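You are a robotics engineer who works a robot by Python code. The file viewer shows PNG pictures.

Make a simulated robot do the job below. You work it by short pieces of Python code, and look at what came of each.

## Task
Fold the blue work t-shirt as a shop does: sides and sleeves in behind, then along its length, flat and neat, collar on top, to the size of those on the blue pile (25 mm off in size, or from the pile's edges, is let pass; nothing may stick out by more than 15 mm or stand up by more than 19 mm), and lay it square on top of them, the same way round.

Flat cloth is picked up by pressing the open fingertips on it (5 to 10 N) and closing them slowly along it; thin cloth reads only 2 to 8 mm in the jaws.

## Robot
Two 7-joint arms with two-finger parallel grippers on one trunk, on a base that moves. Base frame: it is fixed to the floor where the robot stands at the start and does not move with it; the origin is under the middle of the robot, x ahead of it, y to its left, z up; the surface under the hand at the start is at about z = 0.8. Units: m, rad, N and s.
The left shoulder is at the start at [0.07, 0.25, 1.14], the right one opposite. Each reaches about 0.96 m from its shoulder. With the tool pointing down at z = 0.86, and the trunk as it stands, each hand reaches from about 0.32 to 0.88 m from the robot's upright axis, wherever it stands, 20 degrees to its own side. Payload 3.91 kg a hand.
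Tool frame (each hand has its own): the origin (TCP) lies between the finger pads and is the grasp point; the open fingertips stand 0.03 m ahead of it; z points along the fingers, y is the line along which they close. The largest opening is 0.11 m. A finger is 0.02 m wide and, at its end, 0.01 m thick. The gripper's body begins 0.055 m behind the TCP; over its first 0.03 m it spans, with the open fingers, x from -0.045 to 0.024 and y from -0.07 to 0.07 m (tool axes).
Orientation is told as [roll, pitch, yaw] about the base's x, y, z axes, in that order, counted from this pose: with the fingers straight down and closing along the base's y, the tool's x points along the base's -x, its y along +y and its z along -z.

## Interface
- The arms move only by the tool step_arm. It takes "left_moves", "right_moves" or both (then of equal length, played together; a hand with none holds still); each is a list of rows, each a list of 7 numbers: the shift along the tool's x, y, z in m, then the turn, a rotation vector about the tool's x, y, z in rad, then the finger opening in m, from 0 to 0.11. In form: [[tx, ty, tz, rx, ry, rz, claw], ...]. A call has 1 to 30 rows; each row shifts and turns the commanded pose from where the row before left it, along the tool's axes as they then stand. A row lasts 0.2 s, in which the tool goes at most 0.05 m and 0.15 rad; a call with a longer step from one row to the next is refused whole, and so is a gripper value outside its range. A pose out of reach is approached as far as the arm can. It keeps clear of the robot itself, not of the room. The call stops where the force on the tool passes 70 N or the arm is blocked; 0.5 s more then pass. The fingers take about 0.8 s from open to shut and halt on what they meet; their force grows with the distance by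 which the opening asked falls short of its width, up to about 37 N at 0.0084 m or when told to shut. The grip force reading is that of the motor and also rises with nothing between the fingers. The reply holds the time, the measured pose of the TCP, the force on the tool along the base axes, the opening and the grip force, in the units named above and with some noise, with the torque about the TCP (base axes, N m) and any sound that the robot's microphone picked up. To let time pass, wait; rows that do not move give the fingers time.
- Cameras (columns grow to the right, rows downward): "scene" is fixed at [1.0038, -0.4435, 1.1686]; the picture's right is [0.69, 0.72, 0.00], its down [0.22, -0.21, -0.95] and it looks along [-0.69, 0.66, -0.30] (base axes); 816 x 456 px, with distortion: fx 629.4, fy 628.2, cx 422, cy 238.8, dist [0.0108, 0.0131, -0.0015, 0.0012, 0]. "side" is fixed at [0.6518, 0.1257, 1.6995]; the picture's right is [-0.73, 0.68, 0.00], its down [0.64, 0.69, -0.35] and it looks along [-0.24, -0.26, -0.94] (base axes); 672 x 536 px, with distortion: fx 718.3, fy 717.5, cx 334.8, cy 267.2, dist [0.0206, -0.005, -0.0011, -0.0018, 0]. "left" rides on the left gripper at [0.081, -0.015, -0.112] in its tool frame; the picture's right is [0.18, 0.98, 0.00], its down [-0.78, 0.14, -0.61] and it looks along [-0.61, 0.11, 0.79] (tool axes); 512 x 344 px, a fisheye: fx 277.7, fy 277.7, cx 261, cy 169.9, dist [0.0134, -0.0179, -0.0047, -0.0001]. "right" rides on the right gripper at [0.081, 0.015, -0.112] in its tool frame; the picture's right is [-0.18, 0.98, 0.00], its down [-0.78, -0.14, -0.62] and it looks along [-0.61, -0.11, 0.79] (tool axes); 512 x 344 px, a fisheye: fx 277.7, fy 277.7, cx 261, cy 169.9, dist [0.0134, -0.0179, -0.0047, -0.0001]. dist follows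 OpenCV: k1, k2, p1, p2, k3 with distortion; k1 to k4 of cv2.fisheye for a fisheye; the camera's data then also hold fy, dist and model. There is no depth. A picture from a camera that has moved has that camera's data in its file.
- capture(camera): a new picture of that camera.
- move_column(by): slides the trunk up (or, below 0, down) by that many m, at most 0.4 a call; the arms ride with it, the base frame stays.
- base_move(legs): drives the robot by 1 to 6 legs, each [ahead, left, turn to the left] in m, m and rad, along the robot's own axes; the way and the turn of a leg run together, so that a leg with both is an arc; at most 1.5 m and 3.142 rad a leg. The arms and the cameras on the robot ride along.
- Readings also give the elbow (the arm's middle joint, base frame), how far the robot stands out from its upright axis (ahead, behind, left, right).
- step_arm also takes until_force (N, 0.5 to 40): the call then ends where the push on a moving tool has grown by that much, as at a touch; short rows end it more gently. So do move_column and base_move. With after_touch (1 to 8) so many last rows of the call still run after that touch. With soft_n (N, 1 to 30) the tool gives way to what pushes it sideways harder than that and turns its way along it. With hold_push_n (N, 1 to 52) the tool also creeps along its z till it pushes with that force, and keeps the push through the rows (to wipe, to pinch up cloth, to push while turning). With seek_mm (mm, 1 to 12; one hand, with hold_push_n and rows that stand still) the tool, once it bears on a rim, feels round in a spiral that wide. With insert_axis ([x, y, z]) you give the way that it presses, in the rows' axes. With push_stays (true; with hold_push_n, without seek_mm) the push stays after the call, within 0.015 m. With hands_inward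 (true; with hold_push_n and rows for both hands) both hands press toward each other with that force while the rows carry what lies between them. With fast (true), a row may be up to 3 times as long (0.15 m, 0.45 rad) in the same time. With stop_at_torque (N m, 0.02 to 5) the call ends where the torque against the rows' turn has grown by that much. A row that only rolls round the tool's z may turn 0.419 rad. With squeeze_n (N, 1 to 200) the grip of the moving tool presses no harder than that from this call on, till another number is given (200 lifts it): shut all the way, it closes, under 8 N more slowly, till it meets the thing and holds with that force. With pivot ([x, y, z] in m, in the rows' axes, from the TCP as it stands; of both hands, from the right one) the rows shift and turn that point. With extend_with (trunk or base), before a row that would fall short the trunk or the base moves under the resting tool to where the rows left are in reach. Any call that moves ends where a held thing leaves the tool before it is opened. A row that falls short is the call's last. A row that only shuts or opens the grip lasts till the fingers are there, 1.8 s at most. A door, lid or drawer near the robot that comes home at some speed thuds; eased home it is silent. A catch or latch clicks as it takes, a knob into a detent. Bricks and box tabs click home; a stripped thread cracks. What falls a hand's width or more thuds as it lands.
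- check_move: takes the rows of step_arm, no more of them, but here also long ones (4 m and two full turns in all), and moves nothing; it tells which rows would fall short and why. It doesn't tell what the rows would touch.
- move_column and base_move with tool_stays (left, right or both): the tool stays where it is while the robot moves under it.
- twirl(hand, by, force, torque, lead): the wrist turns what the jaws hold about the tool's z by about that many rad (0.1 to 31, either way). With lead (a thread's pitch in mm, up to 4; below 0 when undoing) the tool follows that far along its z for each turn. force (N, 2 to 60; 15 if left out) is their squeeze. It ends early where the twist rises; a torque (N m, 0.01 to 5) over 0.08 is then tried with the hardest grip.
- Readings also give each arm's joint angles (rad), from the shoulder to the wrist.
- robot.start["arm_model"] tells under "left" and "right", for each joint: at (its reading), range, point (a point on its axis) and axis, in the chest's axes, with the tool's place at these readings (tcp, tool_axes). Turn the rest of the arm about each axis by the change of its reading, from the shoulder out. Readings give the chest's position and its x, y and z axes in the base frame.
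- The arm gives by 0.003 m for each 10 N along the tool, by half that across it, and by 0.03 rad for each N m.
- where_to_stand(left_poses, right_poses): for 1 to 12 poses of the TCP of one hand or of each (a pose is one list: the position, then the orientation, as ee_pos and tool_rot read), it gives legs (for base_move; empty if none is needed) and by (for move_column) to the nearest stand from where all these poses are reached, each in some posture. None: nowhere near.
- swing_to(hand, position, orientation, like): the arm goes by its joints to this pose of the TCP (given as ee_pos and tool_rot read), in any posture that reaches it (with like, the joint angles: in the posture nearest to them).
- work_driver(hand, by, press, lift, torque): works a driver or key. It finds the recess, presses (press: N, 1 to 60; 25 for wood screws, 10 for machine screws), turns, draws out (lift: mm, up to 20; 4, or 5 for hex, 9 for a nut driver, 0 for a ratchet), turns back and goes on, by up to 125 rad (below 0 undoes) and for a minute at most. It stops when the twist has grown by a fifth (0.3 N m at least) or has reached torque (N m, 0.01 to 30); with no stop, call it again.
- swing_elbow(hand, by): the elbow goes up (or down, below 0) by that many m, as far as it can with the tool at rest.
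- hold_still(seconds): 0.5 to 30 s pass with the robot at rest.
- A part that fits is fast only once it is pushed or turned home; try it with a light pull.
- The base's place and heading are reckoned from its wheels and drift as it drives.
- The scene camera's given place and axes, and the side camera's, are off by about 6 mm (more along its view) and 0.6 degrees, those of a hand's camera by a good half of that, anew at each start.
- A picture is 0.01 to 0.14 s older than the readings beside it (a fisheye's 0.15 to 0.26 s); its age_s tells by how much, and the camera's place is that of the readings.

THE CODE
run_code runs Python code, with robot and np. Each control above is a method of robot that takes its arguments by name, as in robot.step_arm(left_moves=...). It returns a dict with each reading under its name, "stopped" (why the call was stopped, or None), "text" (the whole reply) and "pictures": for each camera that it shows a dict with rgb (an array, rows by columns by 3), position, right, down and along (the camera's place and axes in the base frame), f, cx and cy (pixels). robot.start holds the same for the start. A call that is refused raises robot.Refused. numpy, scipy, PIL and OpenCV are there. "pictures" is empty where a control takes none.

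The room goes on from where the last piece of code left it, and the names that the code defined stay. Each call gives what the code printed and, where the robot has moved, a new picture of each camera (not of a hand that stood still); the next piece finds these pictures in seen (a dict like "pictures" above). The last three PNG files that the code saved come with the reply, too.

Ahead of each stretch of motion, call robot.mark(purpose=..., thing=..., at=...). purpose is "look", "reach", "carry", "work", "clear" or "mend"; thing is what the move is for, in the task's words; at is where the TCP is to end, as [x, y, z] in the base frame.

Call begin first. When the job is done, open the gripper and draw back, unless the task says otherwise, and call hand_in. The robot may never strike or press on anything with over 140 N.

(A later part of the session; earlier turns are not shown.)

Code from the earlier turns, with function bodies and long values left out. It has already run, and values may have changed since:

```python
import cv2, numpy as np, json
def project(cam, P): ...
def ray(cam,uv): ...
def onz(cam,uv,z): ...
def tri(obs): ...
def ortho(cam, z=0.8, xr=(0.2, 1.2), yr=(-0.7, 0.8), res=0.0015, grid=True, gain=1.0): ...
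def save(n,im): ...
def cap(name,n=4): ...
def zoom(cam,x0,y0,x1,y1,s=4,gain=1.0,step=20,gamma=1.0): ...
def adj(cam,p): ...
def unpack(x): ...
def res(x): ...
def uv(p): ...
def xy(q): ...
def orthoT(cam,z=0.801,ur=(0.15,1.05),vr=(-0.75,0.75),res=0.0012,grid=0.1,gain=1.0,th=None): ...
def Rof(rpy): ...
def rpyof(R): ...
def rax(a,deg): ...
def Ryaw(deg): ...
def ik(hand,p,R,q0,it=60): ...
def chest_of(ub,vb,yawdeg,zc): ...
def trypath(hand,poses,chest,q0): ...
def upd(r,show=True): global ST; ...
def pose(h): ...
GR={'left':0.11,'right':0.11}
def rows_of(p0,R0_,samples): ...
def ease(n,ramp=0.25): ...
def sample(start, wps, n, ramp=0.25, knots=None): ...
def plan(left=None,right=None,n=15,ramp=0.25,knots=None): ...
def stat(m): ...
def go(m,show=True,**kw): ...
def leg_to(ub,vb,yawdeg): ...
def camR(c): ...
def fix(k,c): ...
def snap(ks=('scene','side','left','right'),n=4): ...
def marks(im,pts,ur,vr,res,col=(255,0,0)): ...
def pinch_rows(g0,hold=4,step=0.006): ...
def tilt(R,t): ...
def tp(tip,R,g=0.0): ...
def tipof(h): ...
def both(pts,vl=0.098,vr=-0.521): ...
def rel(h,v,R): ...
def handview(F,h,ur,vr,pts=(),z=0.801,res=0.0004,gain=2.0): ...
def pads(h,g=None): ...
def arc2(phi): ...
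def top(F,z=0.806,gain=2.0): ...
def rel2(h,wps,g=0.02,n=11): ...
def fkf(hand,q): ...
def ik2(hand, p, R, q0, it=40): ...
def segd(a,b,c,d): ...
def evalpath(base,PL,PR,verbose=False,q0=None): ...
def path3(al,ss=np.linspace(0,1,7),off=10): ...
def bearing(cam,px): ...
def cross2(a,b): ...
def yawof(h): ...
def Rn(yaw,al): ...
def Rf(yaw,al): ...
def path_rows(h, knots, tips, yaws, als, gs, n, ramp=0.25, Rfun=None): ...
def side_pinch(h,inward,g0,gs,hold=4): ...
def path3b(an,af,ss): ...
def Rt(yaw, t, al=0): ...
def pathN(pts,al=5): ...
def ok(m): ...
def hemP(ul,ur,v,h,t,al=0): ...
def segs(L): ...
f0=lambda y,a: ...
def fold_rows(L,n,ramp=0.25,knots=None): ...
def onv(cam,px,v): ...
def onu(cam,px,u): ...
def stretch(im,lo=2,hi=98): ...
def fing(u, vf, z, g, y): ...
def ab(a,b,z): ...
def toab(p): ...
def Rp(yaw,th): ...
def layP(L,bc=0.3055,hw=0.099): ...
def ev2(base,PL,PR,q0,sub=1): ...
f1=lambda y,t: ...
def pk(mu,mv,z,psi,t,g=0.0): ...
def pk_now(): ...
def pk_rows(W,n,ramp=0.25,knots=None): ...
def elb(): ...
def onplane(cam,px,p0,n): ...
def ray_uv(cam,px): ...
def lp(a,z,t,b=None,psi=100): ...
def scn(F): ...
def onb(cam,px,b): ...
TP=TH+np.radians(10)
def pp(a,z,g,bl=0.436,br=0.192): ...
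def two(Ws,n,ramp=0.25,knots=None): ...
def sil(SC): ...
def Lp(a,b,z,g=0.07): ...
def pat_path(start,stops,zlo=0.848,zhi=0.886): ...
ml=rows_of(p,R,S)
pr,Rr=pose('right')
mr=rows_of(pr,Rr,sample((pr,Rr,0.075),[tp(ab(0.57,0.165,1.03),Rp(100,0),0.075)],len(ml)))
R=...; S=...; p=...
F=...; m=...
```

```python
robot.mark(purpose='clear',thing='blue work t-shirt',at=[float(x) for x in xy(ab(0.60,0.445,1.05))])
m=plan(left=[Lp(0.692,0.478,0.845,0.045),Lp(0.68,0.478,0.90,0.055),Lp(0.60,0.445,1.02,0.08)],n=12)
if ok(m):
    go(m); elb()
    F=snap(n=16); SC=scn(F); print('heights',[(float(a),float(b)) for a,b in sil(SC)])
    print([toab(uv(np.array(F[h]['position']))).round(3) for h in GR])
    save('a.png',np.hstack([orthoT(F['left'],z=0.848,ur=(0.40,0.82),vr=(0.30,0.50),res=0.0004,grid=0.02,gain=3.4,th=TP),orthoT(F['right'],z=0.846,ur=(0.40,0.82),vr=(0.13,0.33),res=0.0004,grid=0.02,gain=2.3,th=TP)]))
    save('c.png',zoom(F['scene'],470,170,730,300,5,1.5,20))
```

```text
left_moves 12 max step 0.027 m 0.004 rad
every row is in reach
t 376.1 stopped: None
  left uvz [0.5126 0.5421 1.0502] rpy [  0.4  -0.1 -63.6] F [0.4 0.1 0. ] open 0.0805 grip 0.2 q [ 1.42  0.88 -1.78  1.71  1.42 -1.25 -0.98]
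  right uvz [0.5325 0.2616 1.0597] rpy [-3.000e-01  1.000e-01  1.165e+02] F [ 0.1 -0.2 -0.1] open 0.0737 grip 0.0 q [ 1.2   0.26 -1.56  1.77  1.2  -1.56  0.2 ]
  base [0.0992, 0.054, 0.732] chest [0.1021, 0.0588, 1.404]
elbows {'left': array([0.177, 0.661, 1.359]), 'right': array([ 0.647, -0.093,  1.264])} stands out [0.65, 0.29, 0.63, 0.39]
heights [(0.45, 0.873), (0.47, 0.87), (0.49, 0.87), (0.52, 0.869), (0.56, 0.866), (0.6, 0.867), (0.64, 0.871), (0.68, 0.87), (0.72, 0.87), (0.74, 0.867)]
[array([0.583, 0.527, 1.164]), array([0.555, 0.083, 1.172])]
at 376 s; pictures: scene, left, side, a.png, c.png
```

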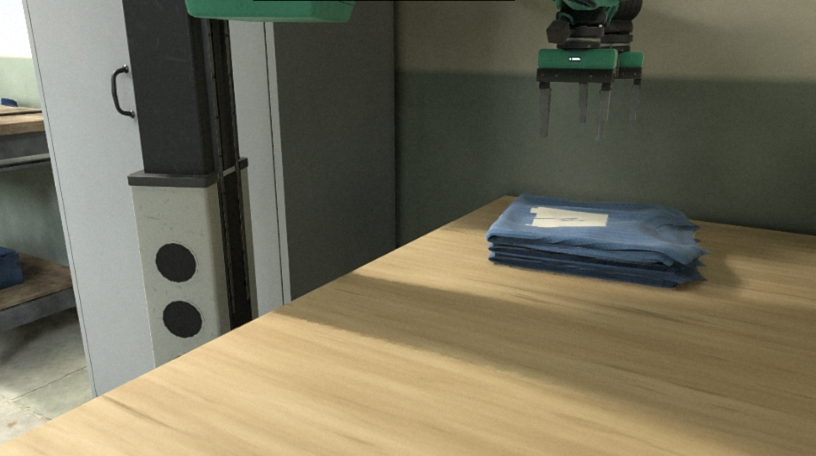

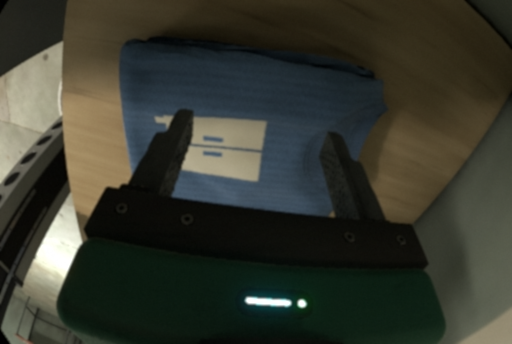

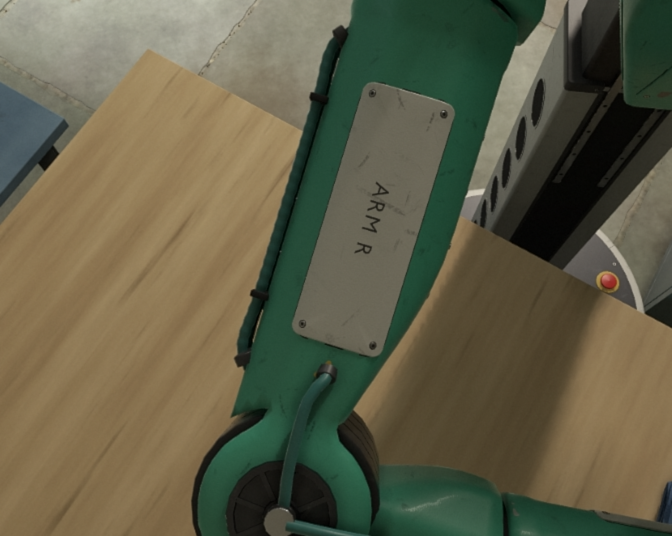

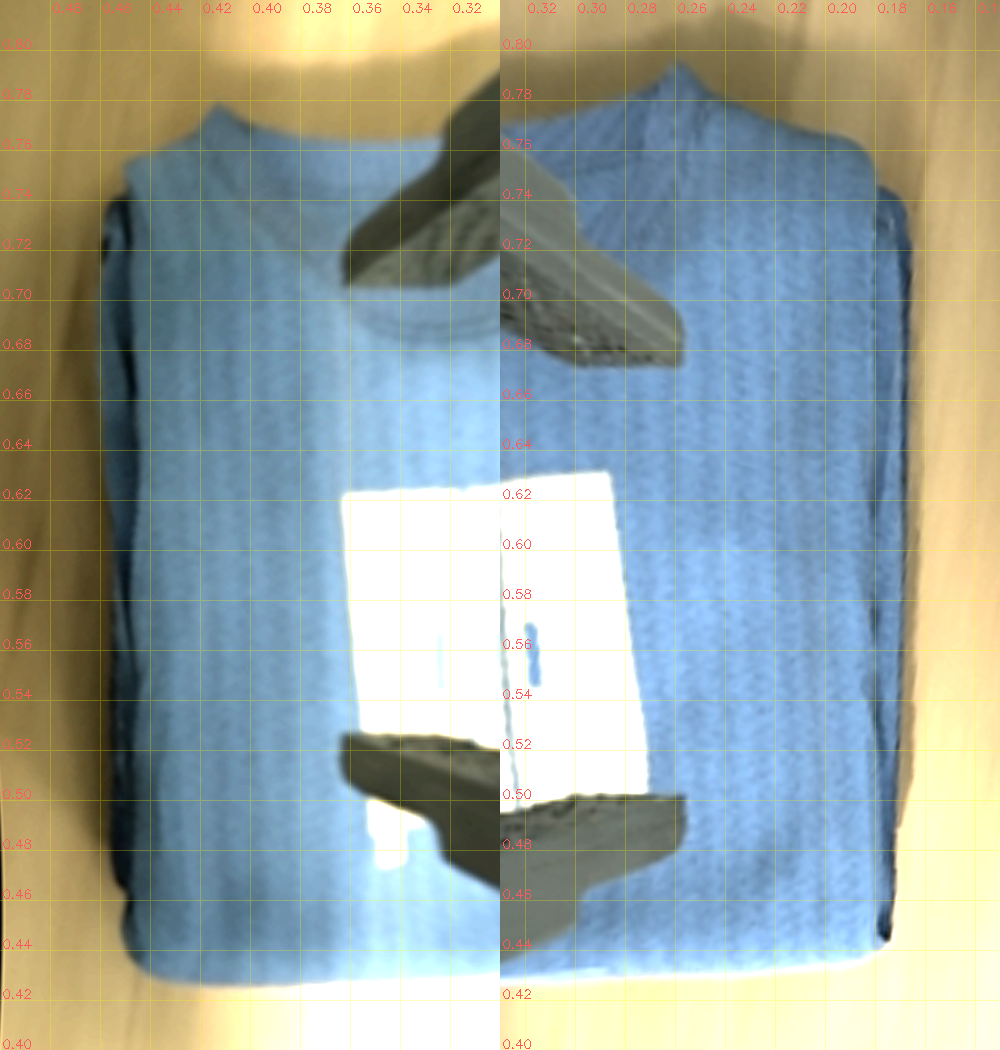

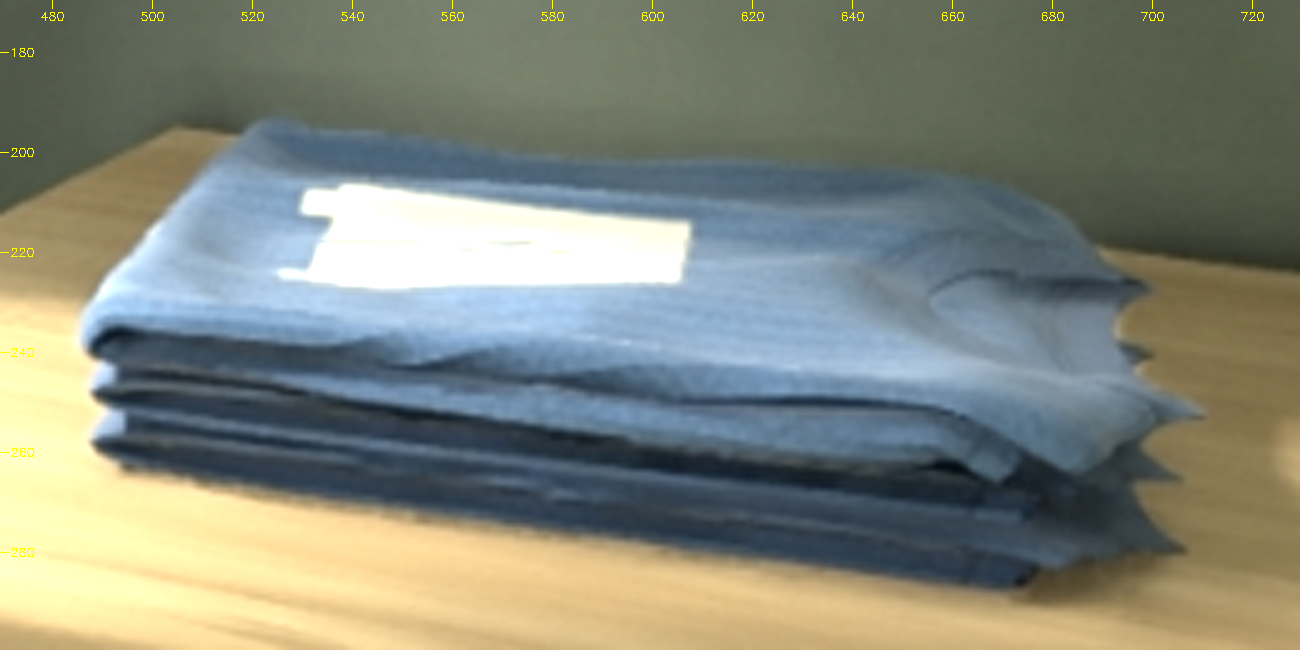

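Request:
hand_in()

```text
Handed in.
```

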